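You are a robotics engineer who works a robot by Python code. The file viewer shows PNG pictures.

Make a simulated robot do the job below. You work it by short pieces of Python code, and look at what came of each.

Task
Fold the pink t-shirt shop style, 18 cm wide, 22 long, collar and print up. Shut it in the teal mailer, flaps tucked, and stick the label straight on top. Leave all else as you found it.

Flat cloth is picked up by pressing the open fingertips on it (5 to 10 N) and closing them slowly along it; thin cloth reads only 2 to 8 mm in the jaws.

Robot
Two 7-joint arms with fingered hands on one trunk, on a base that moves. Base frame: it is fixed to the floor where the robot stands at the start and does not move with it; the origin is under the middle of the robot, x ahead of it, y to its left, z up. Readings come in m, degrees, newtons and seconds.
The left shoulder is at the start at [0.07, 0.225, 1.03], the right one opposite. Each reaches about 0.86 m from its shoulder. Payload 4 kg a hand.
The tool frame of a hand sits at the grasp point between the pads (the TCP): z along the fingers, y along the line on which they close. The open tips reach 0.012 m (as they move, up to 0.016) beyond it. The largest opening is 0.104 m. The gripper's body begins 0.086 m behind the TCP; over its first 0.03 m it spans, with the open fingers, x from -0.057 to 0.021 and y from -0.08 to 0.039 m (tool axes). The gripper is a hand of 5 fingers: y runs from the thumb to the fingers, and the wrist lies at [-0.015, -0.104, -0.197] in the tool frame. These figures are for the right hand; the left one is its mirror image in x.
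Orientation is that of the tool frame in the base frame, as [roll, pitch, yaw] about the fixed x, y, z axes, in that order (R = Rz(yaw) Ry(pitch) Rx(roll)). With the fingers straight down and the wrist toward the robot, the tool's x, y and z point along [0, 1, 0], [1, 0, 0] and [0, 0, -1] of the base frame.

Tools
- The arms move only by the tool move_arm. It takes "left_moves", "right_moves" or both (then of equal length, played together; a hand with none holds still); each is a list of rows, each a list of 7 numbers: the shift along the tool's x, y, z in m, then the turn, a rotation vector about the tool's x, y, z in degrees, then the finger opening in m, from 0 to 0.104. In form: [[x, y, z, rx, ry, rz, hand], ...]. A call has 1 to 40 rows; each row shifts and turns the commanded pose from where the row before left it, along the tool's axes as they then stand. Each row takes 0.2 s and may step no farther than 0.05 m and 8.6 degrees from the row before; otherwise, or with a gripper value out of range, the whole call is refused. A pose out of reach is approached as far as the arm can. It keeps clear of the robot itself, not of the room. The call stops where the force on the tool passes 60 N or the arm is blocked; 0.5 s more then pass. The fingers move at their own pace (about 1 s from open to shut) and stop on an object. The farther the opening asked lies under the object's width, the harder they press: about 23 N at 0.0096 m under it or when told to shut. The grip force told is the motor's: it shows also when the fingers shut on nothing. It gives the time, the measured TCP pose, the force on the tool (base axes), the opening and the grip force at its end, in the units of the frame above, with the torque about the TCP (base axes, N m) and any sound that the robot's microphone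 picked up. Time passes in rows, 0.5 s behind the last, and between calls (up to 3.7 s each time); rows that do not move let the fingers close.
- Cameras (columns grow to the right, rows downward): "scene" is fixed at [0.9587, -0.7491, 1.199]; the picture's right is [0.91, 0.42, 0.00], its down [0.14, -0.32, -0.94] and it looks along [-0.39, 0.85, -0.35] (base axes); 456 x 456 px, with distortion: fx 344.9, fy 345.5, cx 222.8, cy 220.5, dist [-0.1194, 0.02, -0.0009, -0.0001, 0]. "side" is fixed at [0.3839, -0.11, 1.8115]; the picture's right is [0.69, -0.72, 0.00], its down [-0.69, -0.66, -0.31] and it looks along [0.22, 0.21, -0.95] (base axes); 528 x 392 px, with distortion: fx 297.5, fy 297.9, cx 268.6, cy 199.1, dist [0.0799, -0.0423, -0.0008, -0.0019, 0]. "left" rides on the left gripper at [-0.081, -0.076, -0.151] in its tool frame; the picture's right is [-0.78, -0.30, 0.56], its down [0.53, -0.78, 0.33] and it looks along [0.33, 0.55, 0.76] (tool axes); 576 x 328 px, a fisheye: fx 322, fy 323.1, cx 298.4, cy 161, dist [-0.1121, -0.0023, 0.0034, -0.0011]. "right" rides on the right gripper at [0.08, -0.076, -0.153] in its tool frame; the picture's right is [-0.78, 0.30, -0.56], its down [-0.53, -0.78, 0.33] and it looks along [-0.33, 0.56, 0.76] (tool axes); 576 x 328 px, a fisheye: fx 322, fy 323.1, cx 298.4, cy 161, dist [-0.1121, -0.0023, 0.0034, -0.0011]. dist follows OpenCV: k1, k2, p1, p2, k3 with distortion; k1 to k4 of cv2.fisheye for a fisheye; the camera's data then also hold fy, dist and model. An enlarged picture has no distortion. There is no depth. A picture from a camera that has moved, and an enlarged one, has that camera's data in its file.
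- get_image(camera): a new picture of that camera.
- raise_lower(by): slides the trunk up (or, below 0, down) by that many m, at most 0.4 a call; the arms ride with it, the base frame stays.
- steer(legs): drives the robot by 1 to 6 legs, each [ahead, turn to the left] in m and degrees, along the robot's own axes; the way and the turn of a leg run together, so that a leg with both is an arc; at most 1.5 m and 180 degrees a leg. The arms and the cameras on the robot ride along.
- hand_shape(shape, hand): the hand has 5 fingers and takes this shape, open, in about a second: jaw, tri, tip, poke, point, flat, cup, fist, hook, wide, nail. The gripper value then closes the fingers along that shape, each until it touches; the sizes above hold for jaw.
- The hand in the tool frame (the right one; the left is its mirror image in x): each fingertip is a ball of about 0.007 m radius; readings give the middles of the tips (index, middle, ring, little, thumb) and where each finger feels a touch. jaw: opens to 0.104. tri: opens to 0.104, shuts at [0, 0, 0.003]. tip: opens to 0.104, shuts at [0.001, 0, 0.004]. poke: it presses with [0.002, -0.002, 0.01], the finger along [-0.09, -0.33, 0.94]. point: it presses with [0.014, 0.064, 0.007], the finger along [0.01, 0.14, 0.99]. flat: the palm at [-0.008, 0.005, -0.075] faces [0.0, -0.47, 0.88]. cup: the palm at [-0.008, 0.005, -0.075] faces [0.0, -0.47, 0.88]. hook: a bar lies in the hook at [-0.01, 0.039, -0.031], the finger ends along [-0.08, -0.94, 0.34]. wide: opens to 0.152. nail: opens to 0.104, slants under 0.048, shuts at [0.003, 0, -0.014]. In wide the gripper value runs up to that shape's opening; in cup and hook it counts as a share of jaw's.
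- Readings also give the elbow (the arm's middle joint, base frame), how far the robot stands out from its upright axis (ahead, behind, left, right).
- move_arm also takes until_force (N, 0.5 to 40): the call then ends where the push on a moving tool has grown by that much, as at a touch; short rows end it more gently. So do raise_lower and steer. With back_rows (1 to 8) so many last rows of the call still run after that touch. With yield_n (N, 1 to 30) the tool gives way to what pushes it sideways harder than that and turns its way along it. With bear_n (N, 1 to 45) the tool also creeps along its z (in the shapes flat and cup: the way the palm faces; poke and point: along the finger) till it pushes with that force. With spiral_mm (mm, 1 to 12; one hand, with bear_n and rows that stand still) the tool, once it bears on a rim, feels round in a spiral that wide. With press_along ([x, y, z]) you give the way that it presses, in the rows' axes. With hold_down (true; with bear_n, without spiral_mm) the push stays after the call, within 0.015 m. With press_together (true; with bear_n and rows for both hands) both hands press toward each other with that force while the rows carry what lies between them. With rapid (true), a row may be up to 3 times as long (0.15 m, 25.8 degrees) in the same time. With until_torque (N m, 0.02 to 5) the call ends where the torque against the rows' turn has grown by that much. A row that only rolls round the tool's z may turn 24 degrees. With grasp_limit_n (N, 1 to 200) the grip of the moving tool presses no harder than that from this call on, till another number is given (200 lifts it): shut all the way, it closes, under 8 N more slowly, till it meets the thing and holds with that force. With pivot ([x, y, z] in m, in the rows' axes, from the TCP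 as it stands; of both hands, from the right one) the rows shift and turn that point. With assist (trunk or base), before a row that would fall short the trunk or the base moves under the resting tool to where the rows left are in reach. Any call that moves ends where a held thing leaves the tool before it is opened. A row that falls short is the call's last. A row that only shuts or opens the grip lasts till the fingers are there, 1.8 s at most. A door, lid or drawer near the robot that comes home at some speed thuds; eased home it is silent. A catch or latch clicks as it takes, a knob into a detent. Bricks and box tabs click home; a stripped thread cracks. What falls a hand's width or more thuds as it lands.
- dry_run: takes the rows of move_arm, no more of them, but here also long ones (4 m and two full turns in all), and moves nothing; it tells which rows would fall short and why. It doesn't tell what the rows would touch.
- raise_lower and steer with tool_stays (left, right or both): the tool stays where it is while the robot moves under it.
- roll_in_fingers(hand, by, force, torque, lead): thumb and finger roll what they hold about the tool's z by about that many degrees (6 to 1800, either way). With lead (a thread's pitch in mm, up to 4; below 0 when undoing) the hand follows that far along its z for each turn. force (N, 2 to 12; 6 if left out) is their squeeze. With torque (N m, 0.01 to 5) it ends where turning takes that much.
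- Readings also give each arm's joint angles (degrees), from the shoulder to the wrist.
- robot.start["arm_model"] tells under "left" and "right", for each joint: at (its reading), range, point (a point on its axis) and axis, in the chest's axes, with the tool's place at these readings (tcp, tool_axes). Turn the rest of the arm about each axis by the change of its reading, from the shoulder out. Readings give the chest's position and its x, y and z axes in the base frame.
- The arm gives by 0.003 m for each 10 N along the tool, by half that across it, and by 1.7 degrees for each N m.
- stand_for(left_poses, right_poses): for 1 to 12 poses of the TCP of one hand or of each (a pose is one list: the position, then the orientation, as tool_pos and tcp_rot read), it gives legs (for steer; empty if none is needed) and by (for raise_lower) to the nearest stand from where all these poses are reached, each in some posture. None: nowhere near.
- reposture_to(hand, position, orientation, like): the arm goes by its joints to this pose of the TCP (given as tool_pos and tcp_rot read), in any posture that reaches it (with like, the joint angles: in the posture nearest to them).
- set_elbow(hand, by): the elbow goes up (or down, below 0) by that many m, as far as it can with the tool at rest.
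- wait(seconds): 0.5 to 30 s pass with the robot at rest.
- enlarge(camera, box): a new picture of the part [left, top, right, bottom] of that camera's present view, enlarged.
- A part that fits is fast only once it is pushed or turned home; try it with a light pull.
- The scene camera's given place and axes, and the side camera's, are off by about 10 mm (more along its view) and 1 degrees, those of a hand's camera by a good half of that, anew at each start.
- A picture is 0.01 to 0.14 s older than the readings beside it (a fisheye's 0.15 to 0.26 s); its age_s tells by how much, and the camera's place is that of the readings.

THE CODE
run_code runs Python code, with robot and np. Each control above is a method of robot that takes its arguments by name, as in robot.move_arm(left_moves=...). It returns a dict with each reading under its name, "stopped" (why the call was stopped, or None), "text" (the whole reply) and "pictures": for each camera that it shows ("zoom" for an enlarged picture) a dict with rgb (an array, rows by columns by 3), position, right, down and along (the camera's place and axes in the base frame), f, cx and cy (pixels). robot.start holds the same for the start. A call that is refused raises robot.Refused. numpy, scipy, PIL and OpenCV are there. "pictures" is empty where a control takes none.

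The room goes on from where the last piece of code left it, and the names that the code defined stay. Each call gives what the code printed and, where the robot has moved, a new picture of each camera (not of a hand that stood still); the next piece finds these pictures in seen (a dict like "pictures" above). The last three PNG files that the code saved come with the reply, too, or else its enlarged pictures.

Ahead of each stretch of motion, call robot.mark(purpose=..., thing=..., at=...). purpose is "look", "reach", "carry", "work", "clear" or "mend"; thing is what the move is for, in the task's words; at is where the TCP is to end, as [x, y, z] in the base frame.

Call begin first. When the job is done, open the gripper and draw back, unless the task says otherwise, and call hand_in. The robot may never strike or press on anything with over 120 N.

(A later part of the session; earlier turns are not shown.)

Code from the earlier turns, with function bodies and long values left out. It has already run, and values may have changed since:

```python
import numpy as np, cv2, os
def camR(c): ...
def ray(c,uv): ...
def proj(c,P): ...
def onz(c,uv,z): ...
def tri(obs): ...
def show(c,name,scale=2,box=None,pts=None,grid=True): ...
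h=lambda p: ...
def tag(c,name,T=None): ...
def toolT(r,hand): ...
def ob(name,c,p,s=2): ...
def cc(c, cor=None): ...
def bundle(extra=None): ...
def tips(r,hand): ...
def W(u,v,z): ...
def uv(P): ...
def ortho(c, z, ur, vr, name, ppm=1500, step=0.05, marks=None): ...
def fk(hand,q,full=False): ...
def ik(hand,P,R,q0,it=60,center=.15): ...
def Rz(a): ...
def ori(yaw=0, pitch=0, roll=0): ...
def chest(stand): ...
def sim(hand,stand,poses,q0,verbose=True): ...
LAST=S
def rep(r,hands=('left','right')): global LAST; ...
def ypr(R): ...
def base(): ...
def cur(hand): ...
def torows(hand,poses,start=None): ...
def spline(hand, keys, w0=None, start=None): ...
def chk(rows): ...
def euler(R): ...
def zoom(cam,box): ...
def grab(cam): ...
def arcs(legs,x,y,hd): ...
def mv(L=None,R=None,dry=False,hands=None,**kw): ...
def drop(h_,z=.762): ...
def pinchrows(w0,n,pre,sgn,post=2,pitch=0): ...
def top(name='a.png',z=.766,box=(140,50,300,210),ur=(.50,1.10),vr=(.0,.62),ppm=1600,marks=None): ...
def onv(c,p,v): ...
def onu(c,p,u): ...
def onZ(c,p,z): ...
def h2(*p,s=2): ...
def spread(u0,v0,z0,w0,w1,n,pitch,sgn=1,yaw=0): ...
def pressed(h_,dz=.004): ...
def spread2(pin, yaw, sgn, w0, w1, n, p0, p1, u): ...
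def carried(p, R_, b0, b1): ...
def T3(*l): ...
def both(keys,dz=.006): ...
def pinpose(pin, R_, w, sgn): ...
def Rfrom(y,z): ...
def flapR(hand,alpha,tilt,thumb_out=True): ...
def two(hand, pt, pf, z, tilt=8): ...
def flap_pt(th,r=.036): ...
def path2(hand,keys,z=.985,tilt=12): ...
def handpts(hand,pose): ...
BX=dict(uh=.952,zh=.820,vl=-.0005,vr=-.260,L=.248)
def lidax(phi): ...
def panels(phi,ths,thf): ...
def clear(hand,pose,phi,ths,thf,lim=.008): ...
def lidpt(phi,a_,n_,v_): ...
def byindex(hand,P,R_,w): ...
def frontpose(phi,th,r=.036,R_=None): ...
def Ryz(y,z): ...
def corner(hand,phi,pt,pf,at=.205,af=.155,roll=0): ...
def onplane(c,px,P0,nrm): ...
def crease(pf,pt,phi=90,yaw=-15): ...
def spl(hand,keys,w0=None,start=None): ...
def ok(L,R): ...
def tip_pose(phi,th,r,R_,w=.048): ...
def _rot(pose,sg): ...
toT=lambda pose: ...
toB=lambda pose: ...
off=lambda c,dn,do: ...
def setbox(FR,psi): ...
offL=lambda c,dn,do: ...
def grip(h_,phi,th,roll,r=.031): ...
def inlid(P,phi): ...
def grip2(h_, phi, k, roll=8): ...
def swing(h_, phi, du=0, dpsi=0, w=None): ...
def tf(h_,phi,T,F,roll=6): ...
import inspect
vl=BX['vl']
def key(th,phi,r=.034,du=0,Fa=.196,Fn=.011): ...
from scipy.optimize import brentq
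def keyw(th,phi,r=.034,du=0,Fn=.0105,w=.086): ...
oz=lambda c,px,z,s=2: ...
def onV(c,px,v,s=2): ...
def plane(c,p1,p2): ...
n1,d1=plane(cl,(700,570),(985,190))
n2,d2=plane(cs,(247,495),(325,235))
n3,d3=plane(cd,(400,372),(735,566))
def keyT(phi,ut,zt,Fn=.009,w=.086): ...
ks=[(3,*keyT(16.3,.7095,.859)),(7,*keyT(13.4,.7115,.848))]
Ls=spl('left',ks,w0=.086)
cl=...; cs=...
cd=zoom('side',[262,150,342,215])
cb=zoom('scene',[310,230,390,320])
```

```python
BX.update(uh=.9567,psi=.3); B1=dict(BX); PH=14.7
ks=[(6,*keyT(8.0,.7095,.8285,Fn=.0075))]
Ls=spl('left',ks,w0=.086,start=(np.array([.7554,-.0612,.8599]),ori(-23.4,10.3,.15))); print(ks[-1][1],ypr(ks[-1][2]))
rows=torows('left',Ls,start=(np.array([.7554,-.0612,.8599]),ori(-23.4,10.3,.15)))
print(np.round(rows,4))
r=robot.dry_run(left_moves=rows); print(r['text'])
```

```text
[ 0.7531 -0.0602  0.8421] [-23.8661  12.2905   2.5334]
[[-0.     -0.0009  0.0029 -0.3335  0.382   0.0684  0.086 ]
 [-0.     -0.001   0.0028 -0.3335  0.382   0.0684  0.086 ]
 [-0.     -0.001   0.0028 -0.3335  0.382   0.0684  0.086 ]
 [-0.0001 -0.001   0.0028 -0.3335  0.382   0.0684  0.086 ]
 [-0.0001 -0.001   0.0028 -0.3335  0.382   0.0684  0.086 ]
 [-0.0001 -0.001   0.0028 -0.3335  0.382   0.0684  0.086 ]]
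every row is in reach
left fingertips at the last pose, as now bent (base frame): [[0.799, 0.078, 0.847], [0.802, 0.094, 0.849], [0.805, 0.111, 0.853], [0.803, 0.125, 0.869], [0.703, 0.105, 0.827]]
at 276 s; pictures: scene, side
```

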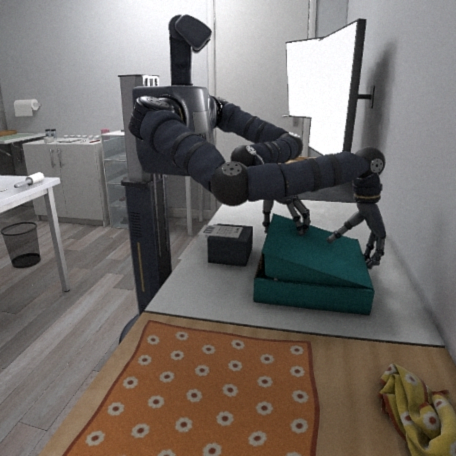

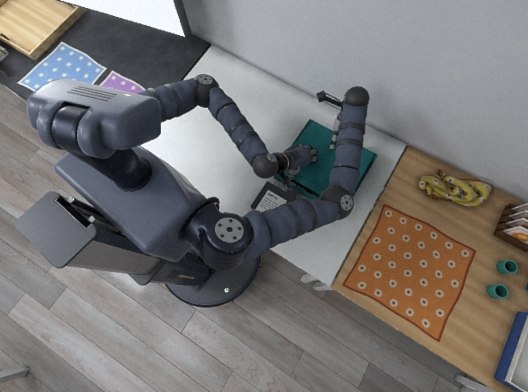

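```python
robot.mark(purpose='work',thing='front flap of the teal mailer',at=list(W(*ks[-1][1])))
r=mv(rows,None,hands=('left','right')); CMD_L=(ks[-1][1],ks[-1][2])
cs=zoom('scene',[240,200,320,310]); show(cs,'a.png',2)
cl=grab('left'); show(cl,'b.png',2)
print([uv(np.array(t)).round(4) for t in tips(LAST,'left')]); print([uv(np.array(t)).round(4) for t in tips(LAST,'right')])
```

```text
[(6, np.float64(0.003), np.float64(0.5))]
t=277.9 stopped: None
l uvz [ 0.7523 -0.0611  0.8443] ypr [-24.2  13.6   2.3] F [-7.7  1.8  9.3] w 0.0861 gf 0.1 q [ 64  -9 -93  97  14 -94  85]
r uvz [ 0.9197 -0.1011  0.8376] ypr [ 11.4 -31.5  -0.4] F [ 7.7  0.8 -3.8] w 0.0989 gf 0.1 q [ 64  27 -56  67  59 -94  10]
  | left_touch: [[-0.0071, 0.0481, 0.0089], [0.0069, 0.0522, 0.0119], -, -, [0.0023, -0.0464, 0.0049]]
  | right_touch: [[0.0065, 0.053, 0.0053], -, -, -, -]
  | left joints allow a turn about the tool's z of: [150.0, -20.0]
[array([ 0.7956, -0.0865,  0.8523]), array([ 0.8026, -0.0711,  0.8525]), array([ 0.8084, -0.0555,  0.8561]), array([ 0.8094, -0.0414,  0.8724]), array([ 0.7077, -0.0407,  0.8297])]
[array([ 0.9642, -0.086 ,  0.8048]), array([ 0.9674, -0.1027,  0.8045]), array([ 0.9736, -0.1194,  0.8082]), array([ 0.9851, -0.1315,  0.8245]), array([ 0.8699, -0.1107,  0.8662])]
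at 278 s; pictures: scene, left, side, a.png, b.png
```

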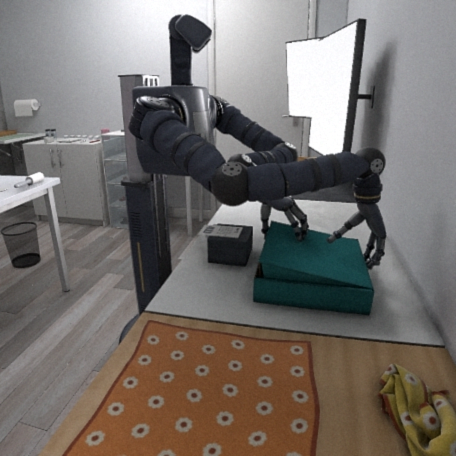

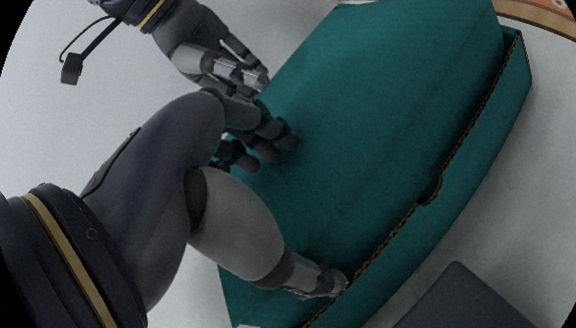

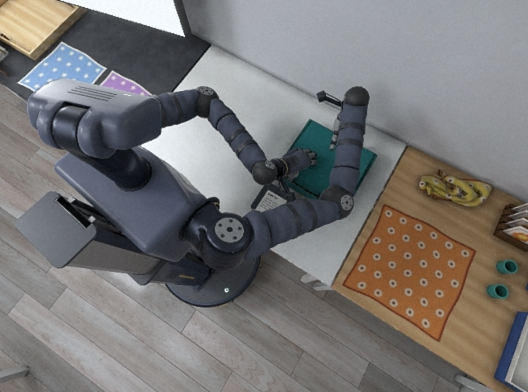

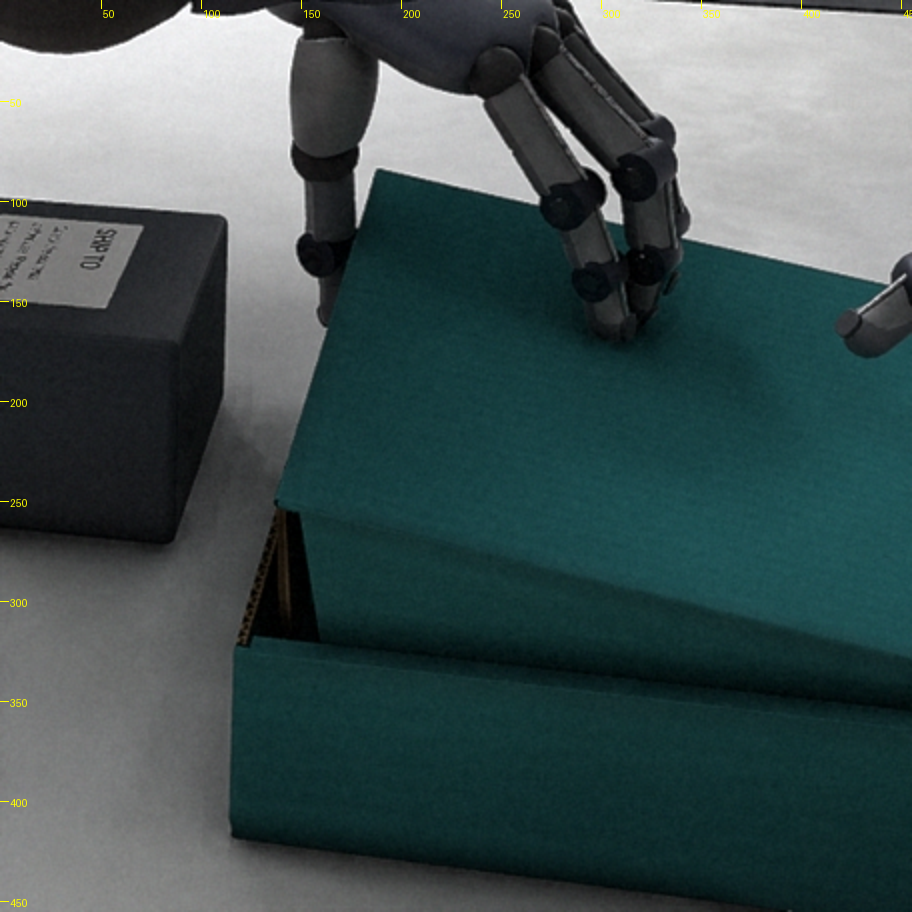

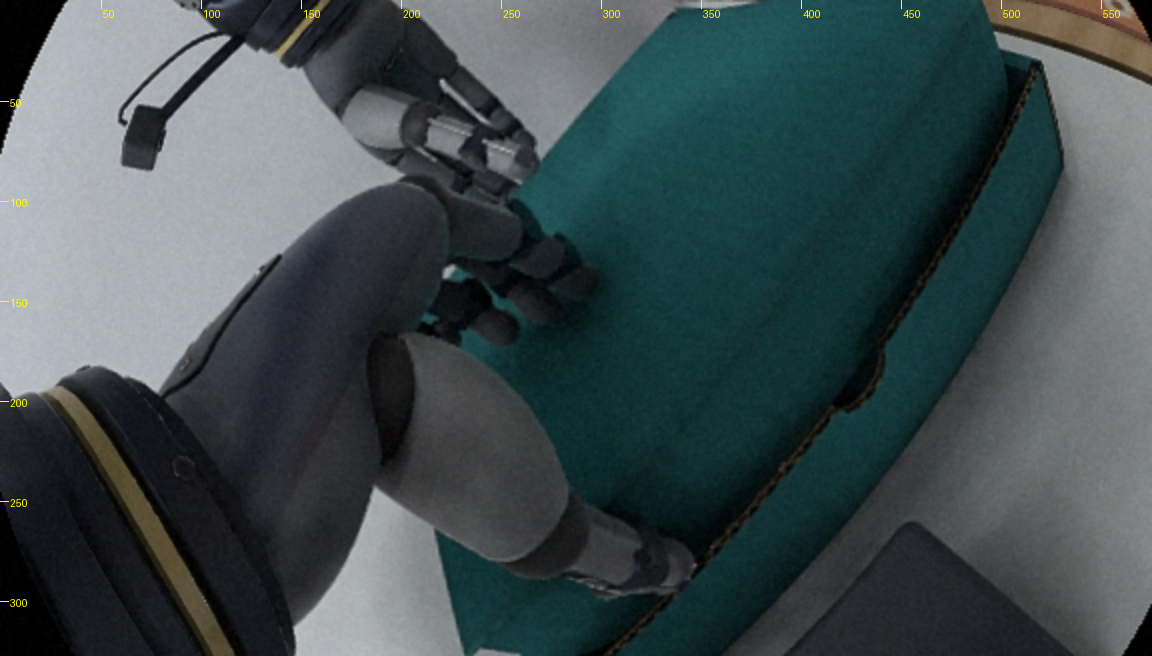

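```python
print(onV(cs,(277,503),-.247), onV(cs,(377,171),.012))
def idx_of(hand,p,R,w):
    m=1 if hand=='right' else -1
    return np.array(p)+uv(R@np.array([m*.006,w/2+.007,.0035]))
def at_idx(hand,P,R,w):
    m=1 if hand=='right' else -1
    return (np.array(P)-uv(R@np.array([m*.006,w/2+.007,.0035])),R,w)
I0=idx_of('left',*CMD_L,.086); print(I0)
ks=[(3,*at_idx('left',[I0[0]-.003,I0[1],I0[2]-.003],ori(-24,7,3),.104)),(9,*at_idx('left',[.792,I0[1],.8245],ori(-24,-4,4),.104))]
Ls=spl('left',ks,w0=.086,start=CMD_L)
for q in Ls: print(idx_of('left',*q).round(4),(q[0]+uv(q[1]@[0,-q[2]/2-.007,.003])).round(4),(q[0]+uv(q[1]@[.011,q[2]/2+.007,.004])).round(4))
rowsL=torows('left',Ls,start=CMD_L)
pR,RR=cur('right'); Rs=spl('right',[(3,pR+[.005,0,0],RR,.10),(9,pR+[.006,0,0],RR,.10)],w0=.10)
print(ok(rowsL,Rs))
```

```text
[ 0.7096 -0.247   0.8599] [0.7115 0.012  0.8605]
[ 0.7962 -0.0857  0.849 ]
[ 0.7939 -0.0852  0.8484] [ 0.7009 -0.0374  0.8298] [ 0.8007 -0.0696  0.8487]
[ 0.7924 -0.085   0.8474] [ 0.6935 -0.0345  0.8311] [ 0.7992 -0.0694  0.8478]
[ 0.7932 -0.0857  0.846 ] [ 0.6885 -0.0325  0.8325] [ 0.8001 -0.0701  0.8464]
[ 0.793  -0.0857  0.8438] [ 0.688  -0.0324  0.834 ] [ 0.7999 -0.0702  0.8443]
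[ 0.7928 -0.0857  0.841 ] [ 0.6876 -0.0323  0.8348] [ 0.7997 -0.0702  0.8414]
[ 0.7926 -0.0857  0.8375] [ 0.6873 -0.0322  0.8352] [ 0.7995 -0.0702  0.8381]
[ 0.7924 -0.0857  0.8336] [ 0.6871 -0.0322  0.835 ] [ 0.7993 -0.0702  0.8342]
[ 0.7922 -0.0857  0.8292] [ 0.687  -0.0322  0.8345] [ 0.7992 -0.0702  0.8299]
[ 0.792  -0.0857  0.8245] [ 0.6869 -0.0324  0.8336] [ 0.799  -0.0702  0.8252]
[(9, np.float64(0.005), np.float64(1.9)), (9, np.float64(0.002), np.float64(0.0))]
every row is in reach
left fingertips at the last pose, as now bent (base frame): [[0.786, 0.079, 0.824], [0.791, 0.095, 0.825], [0.794, 0.112, 0.83], [0.796, 0.124, 0.847], [0.689, 0.106, 0.832]]
right fingertips at the last pose, as now bent (base frame): [[0.965, 0.113, 0.804], [0.971, 0.097, 0.803], [0.98, 0.082, 0.807], [0.994, 0.072, 0.824], [0.878, 0.069, 0.866]]
True
at 278 s; pictures: scene, side
```

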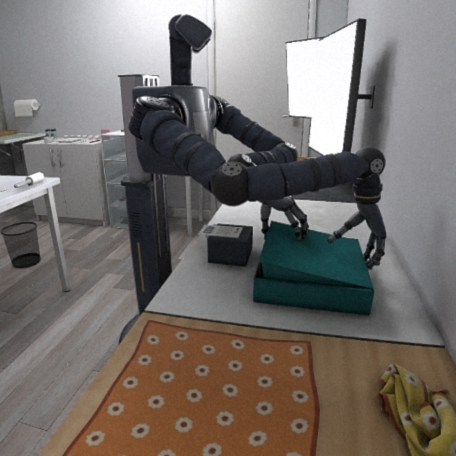

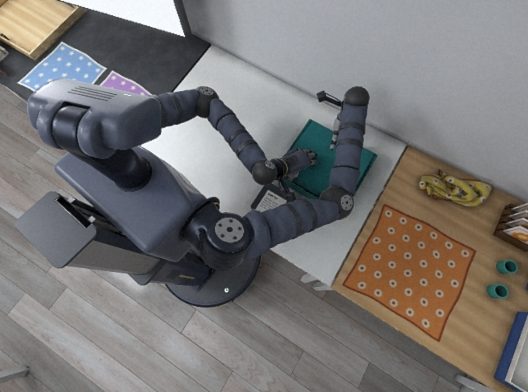

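```python
ks=[(3,*at_idx('left',[I0[0]-.003,I0[1],I0[2]-.003],ori(-24,7,3),.104)),(10,*at_idx('left',[.792,I0[1],.8205],ori(-24,-5,4),.104))]
Ls=spl('left',ks,w0=.086,start=CMD_L); rowsL=torows('left',Ls,start=CMD_L)
Rs=spl('right',[(3,pR+[.005,0,0],RR,.10),(10,pR+[.006,0,0],RR,.10)],w0=.10)
robot.mark(purpose='work',thing='lid of the teal mailer',at=list(W(*ks[-1][1])))
r=mv(rowsL,Rs,until_force=14); CMD_L=(ks[-1][1],ks[-1][2])
cs=zoom('scene',[230,210,390,330]); show(cs,'a.png',2)
cl=grab('left'); show(cl,'b.png',2)
print([uv(np.array(t)).round(4) for t in tips(LAST,'left')]); print([uv(np.array(t)).round(4) for t in tips(LAST,'right')])
```

```text
[(10, np.float64(0.005), np.float64(1.8)), (10, np.float64(0.002), np.float64(0.0))]
t=280.4 stopped: None
l uvz [ 0.7434 -0.0572  0.8327] ypr [-24.3  -3.6   4.3] F [-0.5 -0.1  5.1] w 0.0982 gf 0.0 q [ 66 -11 -88  89  32 -94  77]
r uvz [ 0.9232 -0.1007  0.8377] ypr [ 11.8 -31.9  -0.4] F [ 1.2 -2.3 -1.8] w 0.0947 gf 0.0 q [ 65  26 -56  64  59 -94   9]
  | left_touch: [-, [0.0084, 0.0617, 0.0121], -, -, -]
  | right_touch: [[0.0073, 0.0406, 0.0083], -, -, -, -]
  | left joints allow a turn about the tool's z of: [120.0, -20.0]
  | right joints allow a turn about the tool's z of: [80.0, -50.0]
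[array([ 0.7923, -0.0859,  0.8248]), array([ 0.8019, -0.0708,  0.826 ]), array([ 0.8097, -0.0564,  0.8305]), array([ 0.8139, -0.0438,  0.8514]), array([ 0.6895, -0.0325,  0.8347])]
[array([ 0.9576, -0.0884,  0.809 ]), array([ 0.9707, -0.102 ,  0.8043]), array([ 0.977 , -0.1187,  0.808 ]), array([ 0.9887, -0.1307,  0.8242]), array([ 0.8736, -0.1106,  0.8667])]
at 280 s; pictures: scene, right, left, side, a.png, b.png
```

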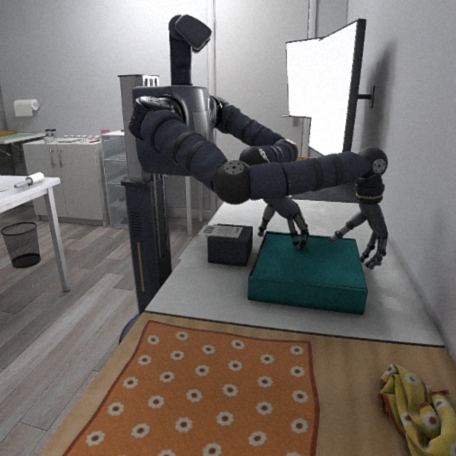

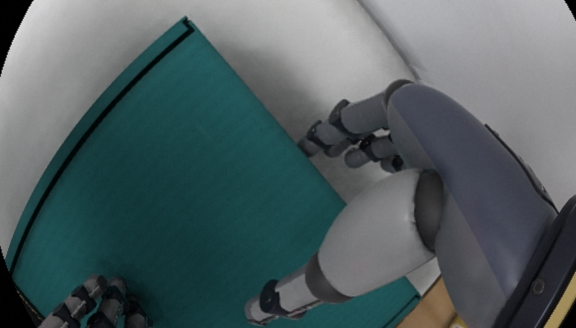

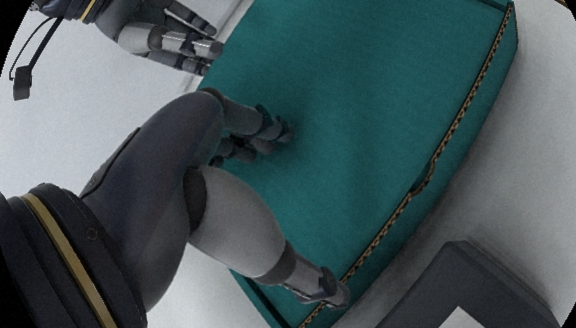

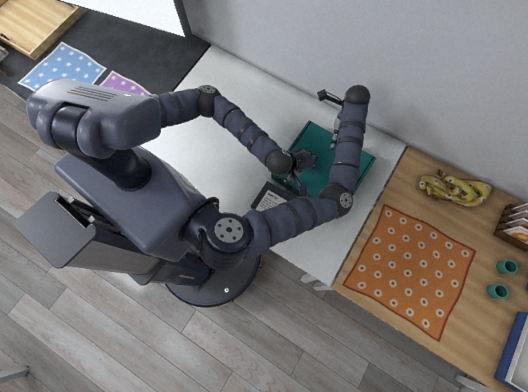

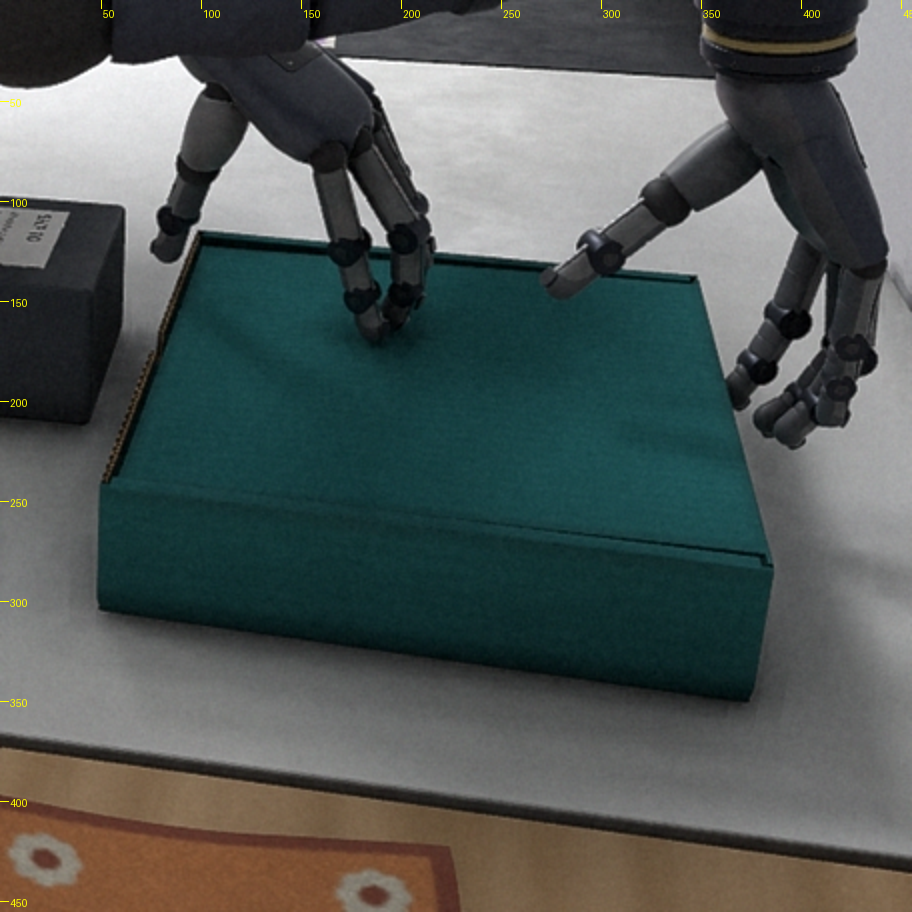

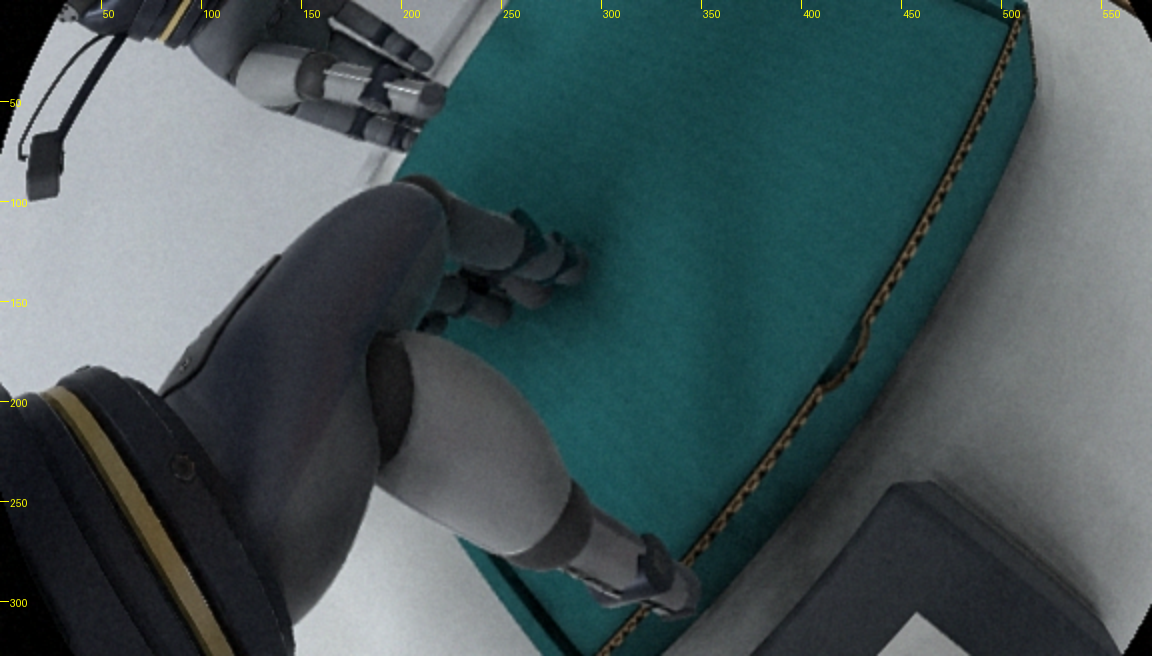

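```python
for nm,px,z in (('FR top',(102,484),.82),('FR bot',(99,608),.76),('BR top',(772,567),.82),('BR bot',(749,700),.76),('FL top',(198,231),.82),('BL top',(696,276),.82)):
    print(nm,oz(cs,px,z).round(4))
c1=zoom('scene',[190,205,266,281]); show(c1,'a.png',2)
c2=zoom('side',[240,170,310,222]); show(c2,'b.png',2)
print(base()); print(LAST['text'])
```

```text
FR top [ 0.6883 -0.2502  0.82  ]
FR bot [ 0.6879 -0.2485  0.76  ]
BR top [ 0.9429 -0.2582  0.82  ]
BR bot [ 0.9428 -0.2572  0.76  ]
FL top [0.6966 0.0323 0.82  ]
BL top [0.9516 0.024  0.82  ]
(np.float64(0.34595387891144785), np.float64(0.18968609244254916), np.float64(-7.999999999999999), 1.1399)
clock: 280.4
left_tool_pos: [0.7396, 0.0947, 0.8327]
left_tcp_rot: [-176.4, -4.3, 77.1]
left_contact_force: [-0.5, -0.2, 5.1]
left_moment: [-0.37, -1.09, -0.09]
left_grip_width: 0.0982
left_gripper_force: 0.0
left_shape: jaw
left_fingertips: [[-0.0063, 0.0567, 0.0039], [0.0115, 0.0592, 0.0039], [0.0281, 0.0601, 0.0005], [0.0429, 0.0574, -0.0192], [0.0002, -0.0593, 0.0017]]
left_touch: [-, [0.0084, 0.0617, 0.0121], -, -, -]
left_joint angles: [66.0, -11.3, -87.7, 88.8, 32.5, -94.1, 77.2]
left_elbow: [0.657, 0.424, 1.011]
right_tool_pos: [0.9244, 0.0886, 0.8377]
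right_tcp_rot: [-148.1, 0.3, 113.7]
right_contact_force: [1.6, -2.0, -1.8]
right_moment: [0.35, 0.16, 0.03]
right_grip_width: 0.0947
right_gripper_force: 0.0
right_shape: jaw
right_fingertips: [[0.005, 0.0459, 0.0052], [-0.011, 0.0569, 0.004], [-0.0286, 0.0573, -0.0005], [-0.0429, 0.0564, -0.0189], [0.0005, -0.0582, 0.0021]]
right_touch: [[0.0073, 0.0406, 0.0083], -, -, -, -]
right_joint angles: [65.1, 26.2, -56.1, 64.5, 59.1, -93.9, 9.3]
right_elbow: [0.677, -0.072, 1.022]
left joints allow a turn about the tool's z of: [120.0, -20.0]
right joints allow a turn about the tool's z of: [80.0, -50.0]
trunk travel left (down, up): [-0.635, 0.305]
robot x, y, heading: [0.3003, 0.2559, 3.7]
stands out: [0.7, 0.27, 0.31, 0.44]
chest position: [0.3039, 0.26, 1.1399]
chest axes: [[0.9977, 0.0677, 0.0006], [-0.0677, 0.9977, -0.0002], [-0.0006, 0.0002, 1.0]]
at 280 s; pictures: a.png, b.png
```

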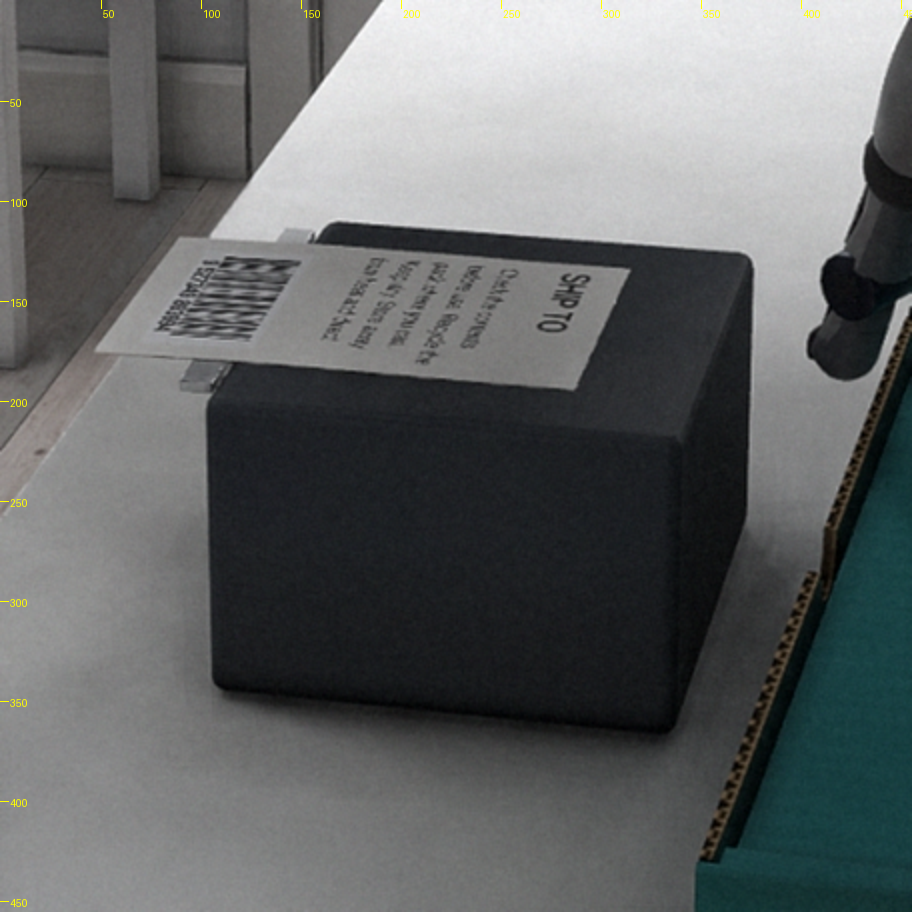

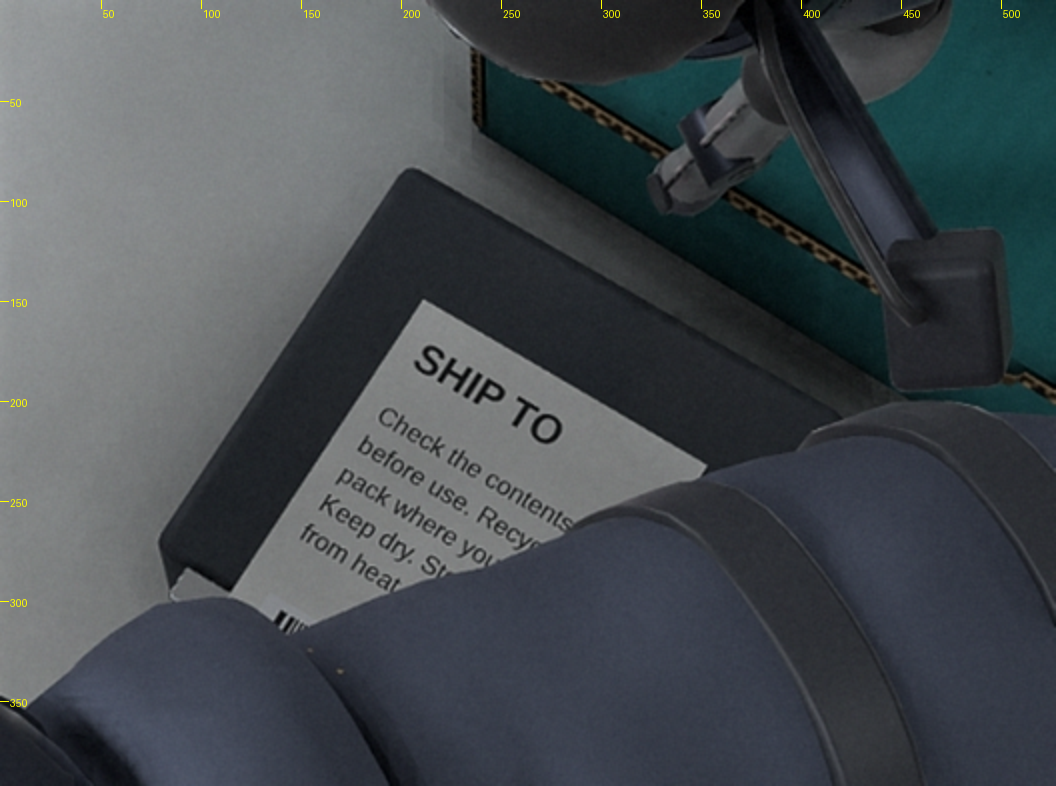

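```python
print('BL',T3((c1,(630,269),2),(c2,(423,298),2)),'BR',T3((c1,(577,390),2),(c2,(707,466),2)))
for nm,px in (('FR',(95,352)),('FL',(180,237)),('BL',(630,269)),('BR',(577,390)),('bar R front',(181,381)),('bar L front',(285,230)),('body FR',(207,402))): print(nm,oz(c1,px,.8355).round(4))
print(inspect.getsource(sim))
import types
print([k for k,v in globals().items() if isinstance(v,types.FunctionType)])
print(robot.start['arm_model']['right'])
```

```text
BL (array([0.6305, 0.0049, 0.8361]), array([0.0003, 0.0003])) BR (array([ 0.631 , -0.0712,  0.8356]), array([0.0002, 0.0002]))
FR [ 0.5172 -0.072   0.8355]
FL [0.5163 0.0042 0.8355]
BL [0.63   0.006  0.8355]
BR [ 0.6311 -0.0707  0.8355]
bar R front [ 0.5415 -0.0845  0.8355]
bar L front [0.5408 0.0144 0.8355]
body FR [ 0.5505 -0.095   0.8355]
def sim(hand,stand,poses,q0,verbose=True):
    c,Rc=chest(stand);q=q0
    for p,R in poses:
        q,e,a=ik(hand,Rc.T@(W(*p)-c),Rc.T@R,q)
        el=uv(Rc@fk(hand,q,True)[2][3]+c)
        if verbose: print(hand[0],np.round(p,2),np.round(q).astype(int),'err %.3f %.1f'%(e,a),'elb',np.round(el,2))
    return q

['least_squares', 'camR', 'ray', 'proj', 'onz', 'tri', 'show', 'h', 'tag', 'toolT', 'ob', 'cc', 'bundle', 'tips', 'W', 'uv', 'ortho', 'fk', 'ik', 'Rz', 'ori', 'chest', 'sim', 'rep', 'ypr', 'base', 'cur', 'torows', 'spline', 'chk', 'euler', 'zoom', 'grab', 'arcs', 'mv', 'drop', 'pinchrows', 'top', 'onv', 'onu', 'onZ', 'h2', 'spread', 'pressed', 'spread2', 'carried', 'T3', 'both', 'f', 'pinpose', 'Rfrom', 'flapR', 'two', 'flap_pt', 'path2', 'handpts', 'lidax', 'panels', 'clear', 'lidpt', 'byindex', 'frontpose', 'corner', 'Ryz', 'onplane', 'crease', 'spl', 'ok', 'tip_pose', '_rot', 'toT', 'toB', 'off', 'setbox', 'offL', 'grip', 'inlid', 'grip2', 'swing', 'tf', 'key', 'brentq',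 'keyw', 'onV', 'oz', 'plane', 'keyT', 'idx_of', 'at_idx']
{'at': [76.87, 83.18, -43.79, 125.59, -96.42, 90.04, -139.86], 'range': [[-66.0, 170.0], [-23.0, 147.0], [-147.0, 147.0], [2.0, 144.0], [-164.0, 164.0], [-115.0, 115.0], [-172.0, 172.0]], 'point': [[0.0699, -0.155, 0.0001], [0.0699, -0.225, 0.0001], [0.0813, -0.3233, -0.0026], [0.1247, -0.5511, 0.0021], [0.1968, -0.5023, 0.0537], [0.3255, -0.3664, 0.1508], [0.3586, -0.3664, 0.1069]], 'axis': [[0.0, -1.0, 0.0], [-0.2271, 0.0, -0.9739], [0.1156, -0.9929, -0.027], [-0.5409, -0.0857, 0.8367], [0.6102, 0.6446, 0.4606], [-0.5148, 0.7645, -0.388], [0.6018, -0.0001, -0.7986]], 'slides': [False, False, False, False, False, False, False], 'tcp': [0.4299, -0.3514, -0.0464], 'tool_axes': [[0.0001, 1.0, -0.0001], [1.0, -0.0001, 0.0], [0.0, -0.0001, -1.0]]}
at 280 s; pictures: none, as the robot has not moved
```

```python
qR=np.array(LAST['right_joint angles']); qL=np.array(LAST['left_joint angles'])
b=base()
for back,turn in ((.15,0),(.22,0),(.2,-15),(.25,-15)):
    hd=np.radians(b[2]+turn/2); st=(b[0]-back*np.cos(hd),b[1]-back*np.sin(hd),b[2]+turn,1.14)
    print('stand',np.round(st,3))
    sim('right',st,[((.72,-.13,.93),ori(10,0,0)),((.58,-.1,.93),ori(5,30,0)),((.49,-.034,.86),ori(0,60,0)),((.53,-.034,.836),ori(0,70,0)),((.6,-.08,.92),ori(0,60,0)),((.775,-.113,.84),ori(-2,52,0))],qR)
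    sim('left',st,[((.8,-.05,.88),ori(-45,20,0)),((.85,-.10,.83),ori(-45,30,0))],qL)
```

```text
stand [ 0.197  0.211 -8.     1.14 ]
r [ 0.72 -0.13  0.93] [ 58  58 -51 108  62 -71  25] err 0.000 0.0 elb [ 0.36 -0.32  1.05]
r [ 0.58 -0.1   0.93] [ 25  95 -55 142  -9 -44  93] err 0.062 7.0 elb [ 0.19 -0.35  1.16]
r [ 0.49 -0.03  0.86] [ -8  68 -72 136 -95 -76 114] err 0.000 0.0 elb [ 0.18 -0.32  1.  ]
r [ 0.53 -0.03  0.84] [  -6   59  -67  122 -103  -75  123] err 0.000 0.0 elb [ 0.18 -0.29  0.96]
r [ 0.6  -0.08  0.92] [ -1  73 -51 138 -70 -60 113] err 0.000 0.0 elb [ 0.2  -0.33  1.03]
r [ 0.78 -0.11  0.84] [ 16  47 -41 104 -50 -32  97] err 0.000 0.0 elb [ 0.28 -0.26  0.92]
l [ 0.8  -0.05  0.88] [ 68   2 -79  73  30 -47  46] err 0.000 0.0 elb [0.6  0.37 1.02]
l [ 0.85 -0.1   0.83] [ 62 -10 -77  47  14 -24  50] err 0.000 0.0 elb [0.57 0.31 1.  ]
stand [ 0.128  0.22  -8.     1.14 ]
r [ 0.72 -0.13  0.93] [ 64  49 -53  91  62 -70  16] err 0.000 0.0 elb [ 0.34 -0.28  1.05]
r [ 0.58 -0.1   0.93] [ 25  80 -42 137  10 -43  72] err 0.000 0.0 elb [ 0.16 -0.34  1.08]
r [ 0.49 -0.03  0.86] [-11  63 -54 133 -85 -62 113] err 0.000 0.0 elb [ 0.11 -0.29  0.98]
r [ 0.53 -0.03  0.84] [ -2  55 -59 118 -97 -65 124] err 0.000 0.0 elb [ 0.13 -0.27  0.94]
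r [ 0.6  -0.08  0.92] [  3  63 -40 129 -60 -47 107] err 0.000 0.0 elb [ 0.15 -0.3   0.98]
r [ 0.78 -0.11  0.84] [ 24  38 -38  90 -47 -23  91] err 0.000 0.0 elb [ 0.26 -0.22  0.9 ]
l [ 0.8  -0.05  0.88] [ 72  -5 -78  51  43 -35  30] err 0.000 0.0 elb [0.53 0.34 1.04]
l [ 0.85 -0.1   0.83] [ 69 -21 -70   7  79  -8 -21] err 0.068 4.9 elb [0.49 0.26 1.04]
stand [  0.153   0.243 -23.      1.14 ]
r [ 0.72 -0.13  0.93] [ 70  30 -58  79  63 -70   8] err 0.000 0.0 elb [ 0.33 -0.24  1.05]
r [ 0.58 -0.1   0.93] [ 36  59 -47 129  26 -44  44] err 0.000 0.0 elb [ 0.13 -0.29  1.  ]
r [ 0.49 -0.03  0.86] [-31  17 -10 129 -61   5  71] err 0.000 0.0 elb [-0.04 -0.02  0.86]
r [ 0.53 -0.03  0.84] [-25   5  -7 114 -37  24  41] err 0.000 0.0 elb [0.01 0.03 0.83]
r [ 0.6  -0.08  0.92] [  1  34 -25 123 -29 -17  58] err 0.000 0.0 elb [ 0.08 -0.16  0.86]
r [ 0.78 -0.11  0.84] [ 29  19 -36  80 -26 -10  57] err 0.000 0.0 elb [ 0.25 -0.15  0.87]
l [ 0.8  -0.05  0.88] [ 68  17 -75  75  29 -47  48] err 0.000 0.0 elb [0.61 0.38 1.03]
l [ 0.85 -0.1   0.83] [ 62   5 -71  50  12 -25  51] err 0.000 0.0 elb [0.58 0.31 0.99]
stand [  0.105   0.256 -23.      1.14 ]
r [ 0.72 -0.13  0.93] [ 73  22 -57  62  63 -68  -1] err 0.000 0.0 elb [ 0.32 -0.19  1.06]
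r [ 0.58 -0.1   0.93] [ 40  52 -47 119  31 -44  36] err 0.000 0.0 elb [ 0.12 -0.27  0.98]
r [ 0.49 -0.03  0.86] [-19  22 -16 124 -42  -2  57] err 0.000 0.0 elb [-0.04 -0.05  0.84]
r [ 0.53 -0.03  0.84] [-15   6  -9 108 -34  20  39] err 0.000 0.0 elb [0.01 0.02 0.82]
r [ 0.6  -0.08  0.92] [ 10  31 -27 114 -24 -16  55] err 0.000 0.0 elb [ 0.08 -0.15  0.86]
r [ 0.78 -0.11  0.84] [ 36  13 -35  66 -24  -4  53] err 0.000 0.0 elb [ 0.24 -0.12  0.89]
l [ 0.8  -0.05  0.88] [ 71  12 -75  60  37 -40  38] err 0.000 0.0 elb [0.56 0.36 1.04]
l [ 0.85 -0.1   0.83] [ 70 -11 -73  12  61  -8   5] err 0.000 0.0 elb [0.51 0.24 1.04]
at 280 s; pictures: none, as the robot has not moved
```

```python
def flatpose(P,R,hand='left'):
    m=1 if hand=='right' else -1
    return (np.array(P)-uv(R@np.array([m*-.008,.106,-.02])),R)
for back,turn,z in ((.15,-10,1.14),(.13,-12,1.14),(.16,-12,1.14)):
    hd=np.radians(b[2]+turn/2); st=(b[0]-back*np.cos(hd),b[1]-back*np.sin(hd),b[2]+turn,z)
    print('stand',np.round(st,3))
    sim('right',st,[((.72,-.2,.93),ori(0,0,0)),((.62,-.16,.90),ori(0,30,0)),((.53,-.11,.87),ori(0,55,0)),((.485,-.05,.845),ori(0,68,0)),((.53,-.034,.836),ori(0,70,0)),((.53,-.04,.90),ori(0,65,0)),((.62,-.08,.93),ori(0,55,0)),((.775,-.113,.84),ori(-2,50,0))],qR)
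    sim('left',st,[((.75,.05,.88),ori(-45,20,0)),flatpose((.86,-.113,.83),ori(-60,15,0)),flatpose((.86,-.113,.83),ori(-70,15,0)),flatpose((.86,-.15,.83),ori(-60,26,0)),flatpose((.76,-.15,.83),ori(-60,26,0))],qL)
```

```text
stand [  0.2     0.223 -18.      1.14 ]
r [ 0.72 -0.2   0.93] [ 64  48 -55  94  61 -71  21] err 0.000 0.0 elb [ 0.33 -0.3   1.05]
r [ 0.62 -0.16  0.9 ] [ 25  72 -43 129  12 -37  62] err 0.000 0.0 elb [ 0.16 -0.33  1.04]
r [ 0.53 -0.11  0.87] [-26  66 -26 134 -81 -39 120] err 0.000 0.0 elb [ 0.06 -0.28  1.  ]
r [ 0.48 -0.05  0.84] [ -10   62  -63  126 -106  -65  128] err 0.000 0.0 elb [ 0.09 -0.28  0.97]
r [ 0.53 -0.03  0.84] [   2   55  -69  120 -103  -64  126] err 0.000 0.0 elb [ 0.13 -0.27  0.94]
r [ 0.53 -0.04  0.9 ] [  0  63 -62 136 -88 -57 113] err 0.000 0.0 elb [ 0.12 -0.29  0.97]
r [ 0.62 -0.08  0.93] [ 13  60 -48 135 -46 -43  92] err 0.000 0.0 elb [ 0.16 -0.29  0.97]
r [ 0.78 -0.11  0.84] [ 26  37 -47  97 -39 -25  83] err 0.000 0.0 elb [ 0.27 -0.23  0.9 ]
l [0.75 0.05 0.88] [ 63  32 -78 109  22 -58  58] err 0.000 0.0 elb [0.63 0.49 1.01]
l [ 0.8  -0.03  0.78] [ 62  15 -79  71  46 -33  22] err 0.000 0.0 elb [0.63 0.39 0.99]
l [ 0.82 -0.02  0.78] [ 61  15 -74  63  71 -32 -12] err 0.000 0.0 elb [0.63 0.39 0.99]
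l [ 0.81 -0.08  0.77] [ 52   8 -68  61  35 -22  16] err 0.000 0.0 elb [0.59 0.36 0.94]
l [ 0.71 -0.08  0.77] [ 39   9 -63  83  12 -35  30] err 0.000 0.0 elb [0.55 0.38 0.89]
stand [  0.22    0.221 -20.      1.14 ]
r [ 0.72 -0.2   0.93] [ 64  48 -55  97  61 -71  22] err 0.000 0.0 elb [ 0.33 -0.31  1.05]
r [ 0.62 -0.16  0.9 ] [ 24  72 -44 131  11 -38  62] err 0.000 0.0 elb [ 0.16 -0.33  1.04]
r [ 0.53 -0.11  0.87] [-23  69 -32 135 -83 -42 122] err 0.000 0.0 elb [ 0.07 -0.29  1.01]
r [ 0.48 -0.05  0.84] [  -8   63  -66  126 -108  -66  128] err 0.000 0.0 elb [ 0.1  -0.28  0.97]
r [ 0.53 -0.03  0.84] [   3   56  -72  121 -104  -64  126] err 0.000 0.0 elb [ 0.13 -0.27  0.94]
r [ 0.53 -0.04  0.9 ] [  0  63 -65 137 -90 -58 114] err 0.000 0.0 elb [ 0.12 -0.29  0.98]
r [ 0.62 -0.08  0.93] [ 13  61 -50 136 -47 -43  93] err 0.000 0.0 elb [ 0.16 -0.3   0.97]
r [ 0.78 -0.11  0.84] [ 26  37 -49 100 -40 -26  83] err 0.000 0.0 elb [ 0.27 -0.23  0.9 ]
l [0.75 0.05 0.88] [ 62  35 -78 115  19 -61  62] err 0.000 0.0 elb [0.66 0.49 1.01]
l [ 0.8  -0.03  0.78] [ 60  20 -79  78  40 -36  30] err 0.000 0.0 elb [0.65 0.4  0.99]
l [ 0.82 -0.02  0.78] [ 61  20 -76  72  64 -32  -1] err 0.000 0.0 elb [0.66 0.4  0.99]
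l [ 0.81 -0.08  0.77] [ 48  12 -66  70  26 -26  24] err 0.000 0.0 elb [0.61 0.37 0.93]
l [ 0.71 -0.08  0.77] [ 36  12 -63  88   7 -38  34] err 0.000 0.0 elb [0.57 0.39 0.88]
stand [  0.191   0.228 -20.      1.14 ]
r [ 0.72 -0.2   0.93] [ 66  44 -56  89  60 -71  18] err 0.000 0.0 elb [ 0.32 -0.29  1.05]
r [ 0.62 -0.16  0.9 ] [ 28  67 -45 126  17 -38  55] err 0.000 0.0 elb [ 0.15 -0.31  1.02]
r [ 0.53 -0.11  0.87] [-31  37  -4 132 -60  -6  88] err 0.000 0.0 elb [-0.   -0.15  0.9 ]
r [ 0.48 -0.05  0.84] [-42   4   3 124 -36  30  42] err 0.000 0.0 elb [-0.02  0.04  0.88]
r [ 0.53 -0.03  0.84] [-34   7  -6 119 -24  26  28] err 0.000 0.0 elb [0.01 0.01 0.86]
r [ 0.53 -0.04  0.9 ] [-34  17  -8 134 -23   5  32] err 0.000 0.0 elb [-0.   -0.04  0.87]
r [ 0.62 -0.08  0.93] [ -5  34 -18 132 -11 -25  40] err 0.000 0.0 elb [ 0.11 -0.17  0.86]
r [ 0.78 -0.11  0.84] [ 19  22 -29  93 -12 -16  40] err 0.000 0.0 elb [ 0.25 -0.16  0.85]
l [0.75 0.05 0.88] [ 63  34 -77 109  22 -57  59] err 0.000 0.0 elb [0.63 0.49 1.01]
l [ 0.8  -0.03  0.78] [ 62  17 -79  70  47 -33  22] err 0.000 0.0 elb [0.63 0.39 0.99]
l [ 0.82 -0.02  0.78] [ 61  17 -73  62  72 -32 -13] err 0.000 0.0 elb [0.63 0.39 0.99]
l [ 0.81 -0.08  0.77] [ 52   9 -67  61  36 -22  16] err 0.000 0.0 elb [0.59 0.36 0.94]
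l [ 0.71 -0.08  0.77] [ 39  11 -62  82  12 -35  30] err 0.000 0.0 elb [0.55 0.38 0.89]
at 280 s; pictures: none, as the robot has not moved
```

```python
def mind(Ls,Rs):
    out=[]
    for a,b_ in zip(Ls,Rs):
        A=handpts('left',a);B=handpts('right',b_)
        out.append(min((np.linalg.norm(P[:,None]-Q[None],axis=2)-r[:,None]-s[None]).min() for P,r in A.values() for Q,s in B.values()))
    return np.round(out,3)
Ls=spl('left',[(2,(.745,-.05,.862),ori(-24,-4,4),.10),(7,(.80,.10,.90),ori(-35,6,0),.10),(13,(.845,.185,.90),ori(-45,15,0),.10)],w0=.10)
Rs=spl('right',[(3,(.932,-.10,.868),ori(12,-28,0),.104),(6,(.905,-.102,.90),ori(11,-11,0),.085),(13,(.803,-.10,.91),ori(10,35,0),.035)],w0=.104)
print(mind(Ls,Rs)); print([idx_of('right',*q).round(3) for q in Rs[:7]])
print(ok(Ls,Rs))
```

```text
[0.067 0.07  0.072 0.082 0.089 0.089 0.103 0.122 0.141 0.156 0.175 0.196 0.217]
[array([ 0.976, -0.084,  0.814]), array([ 0.979, -0.084,  0.825]), array([ 0.98 , -0.084,  0.837]), array([ 0.975, -0.085,  0.854]), array([ 0.964, -0.086,  0.873]), array([ 0.951, -0.087,  0.887]), array([ 0.937, -0.088,  0.895])]
[(13, np.float64(0.042), np.float64(4.0)), (13, np.float64(0.018), np.float64(7.1))]
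every row is in reach
left fingertips at the last pose, as now bent (base frame): [[0.834, 0.317, 0.906], [0.845, 0.331, 0.906], [0.854, 0.345, 0.909], [0.856, 0.362, 0.927], [0.742, 0.384, 0.879]]
right fingertips at the last pose, as now bent (base frame): [[0.843, 0.085, 0.932], [0.857, 0.073, 0.939], [0.861, 0.057, 0.943], [0.855, 0.038, 0.958], [0.764, 0.049, 0.875]]
True
at 280 s; pictures: scene, side
```

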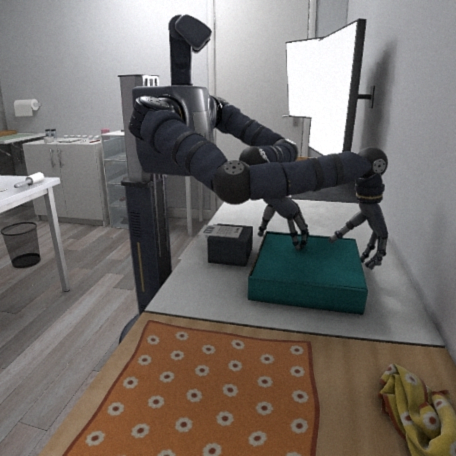

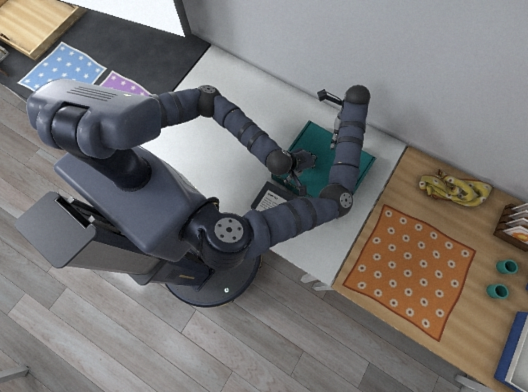

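```python
robot.mark(purpose='clear',thing='teal mailer',at=list(W(.803,-.10,.91)))
r=mv(Ls,Rs)
if r['stopped'] is None:
    robot.mark(purpose='reach',thing='label',at=list(W(.60,-.14,.91)))
    r=rep(robot.steer(legs=[[-.15,-10]])); print(base())
    cs=zoom('scene',[230,210,390,330]); show(cs,'a.png',2)
    cd=zoom('side',[240,105,390,225]); show(cd,'b.png',2)
```

```text
[(13, np.float64(0.042), np.float64(4.0)), (13, np.float64(0.018), np.float64(7.1))]
t=283.6 stopped: None
l uvz [0.8458 0.1857 0.8956] ypr [-44.8  14.1  -0.7] F [-2.1  1.2 -1.2] w 0.0976 gf 0.1 q [ 72  49 -86 126  37 -52  54]
r uvz [ 0.8038 -0.0994  0.9101] ypr [ 9.6 34.8  0.1] F [ 1.8 -1.2  0.1] w 0.0368 gf 0.4 q [  3  70 -25 136   2 -38  64]
  | left joints allow a turn about the tool's z of: [30.0, -120.0]
  | right joints allow a turn about the tool's z of: [100.0, -30.0]
t=285.6 stopped: None
l uvz [0.6901 0.1351 0.8955] ypr [-54.4  14.1  -0.7] F [ 0.8  0.  -0.7] w 0.0976 gf 0.0 q [ 72  49 -86 126  37 -52  54]
r uvz [ 0.6014 -0.1394  0.91  ] ypr [-0.1 34.7  0.1] F [ 1.3 -2.1  0.4] w 0.033 gf 0.0 q [  4  70 -25 136   2 -38  64]
(np.float64(0.20891073508686486), np.float64(0.22225335715229536), np.float64(-17.299999999999997), 1.141)
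at 286 s; pictures: scene, right, left, side, a.png, b.png
```

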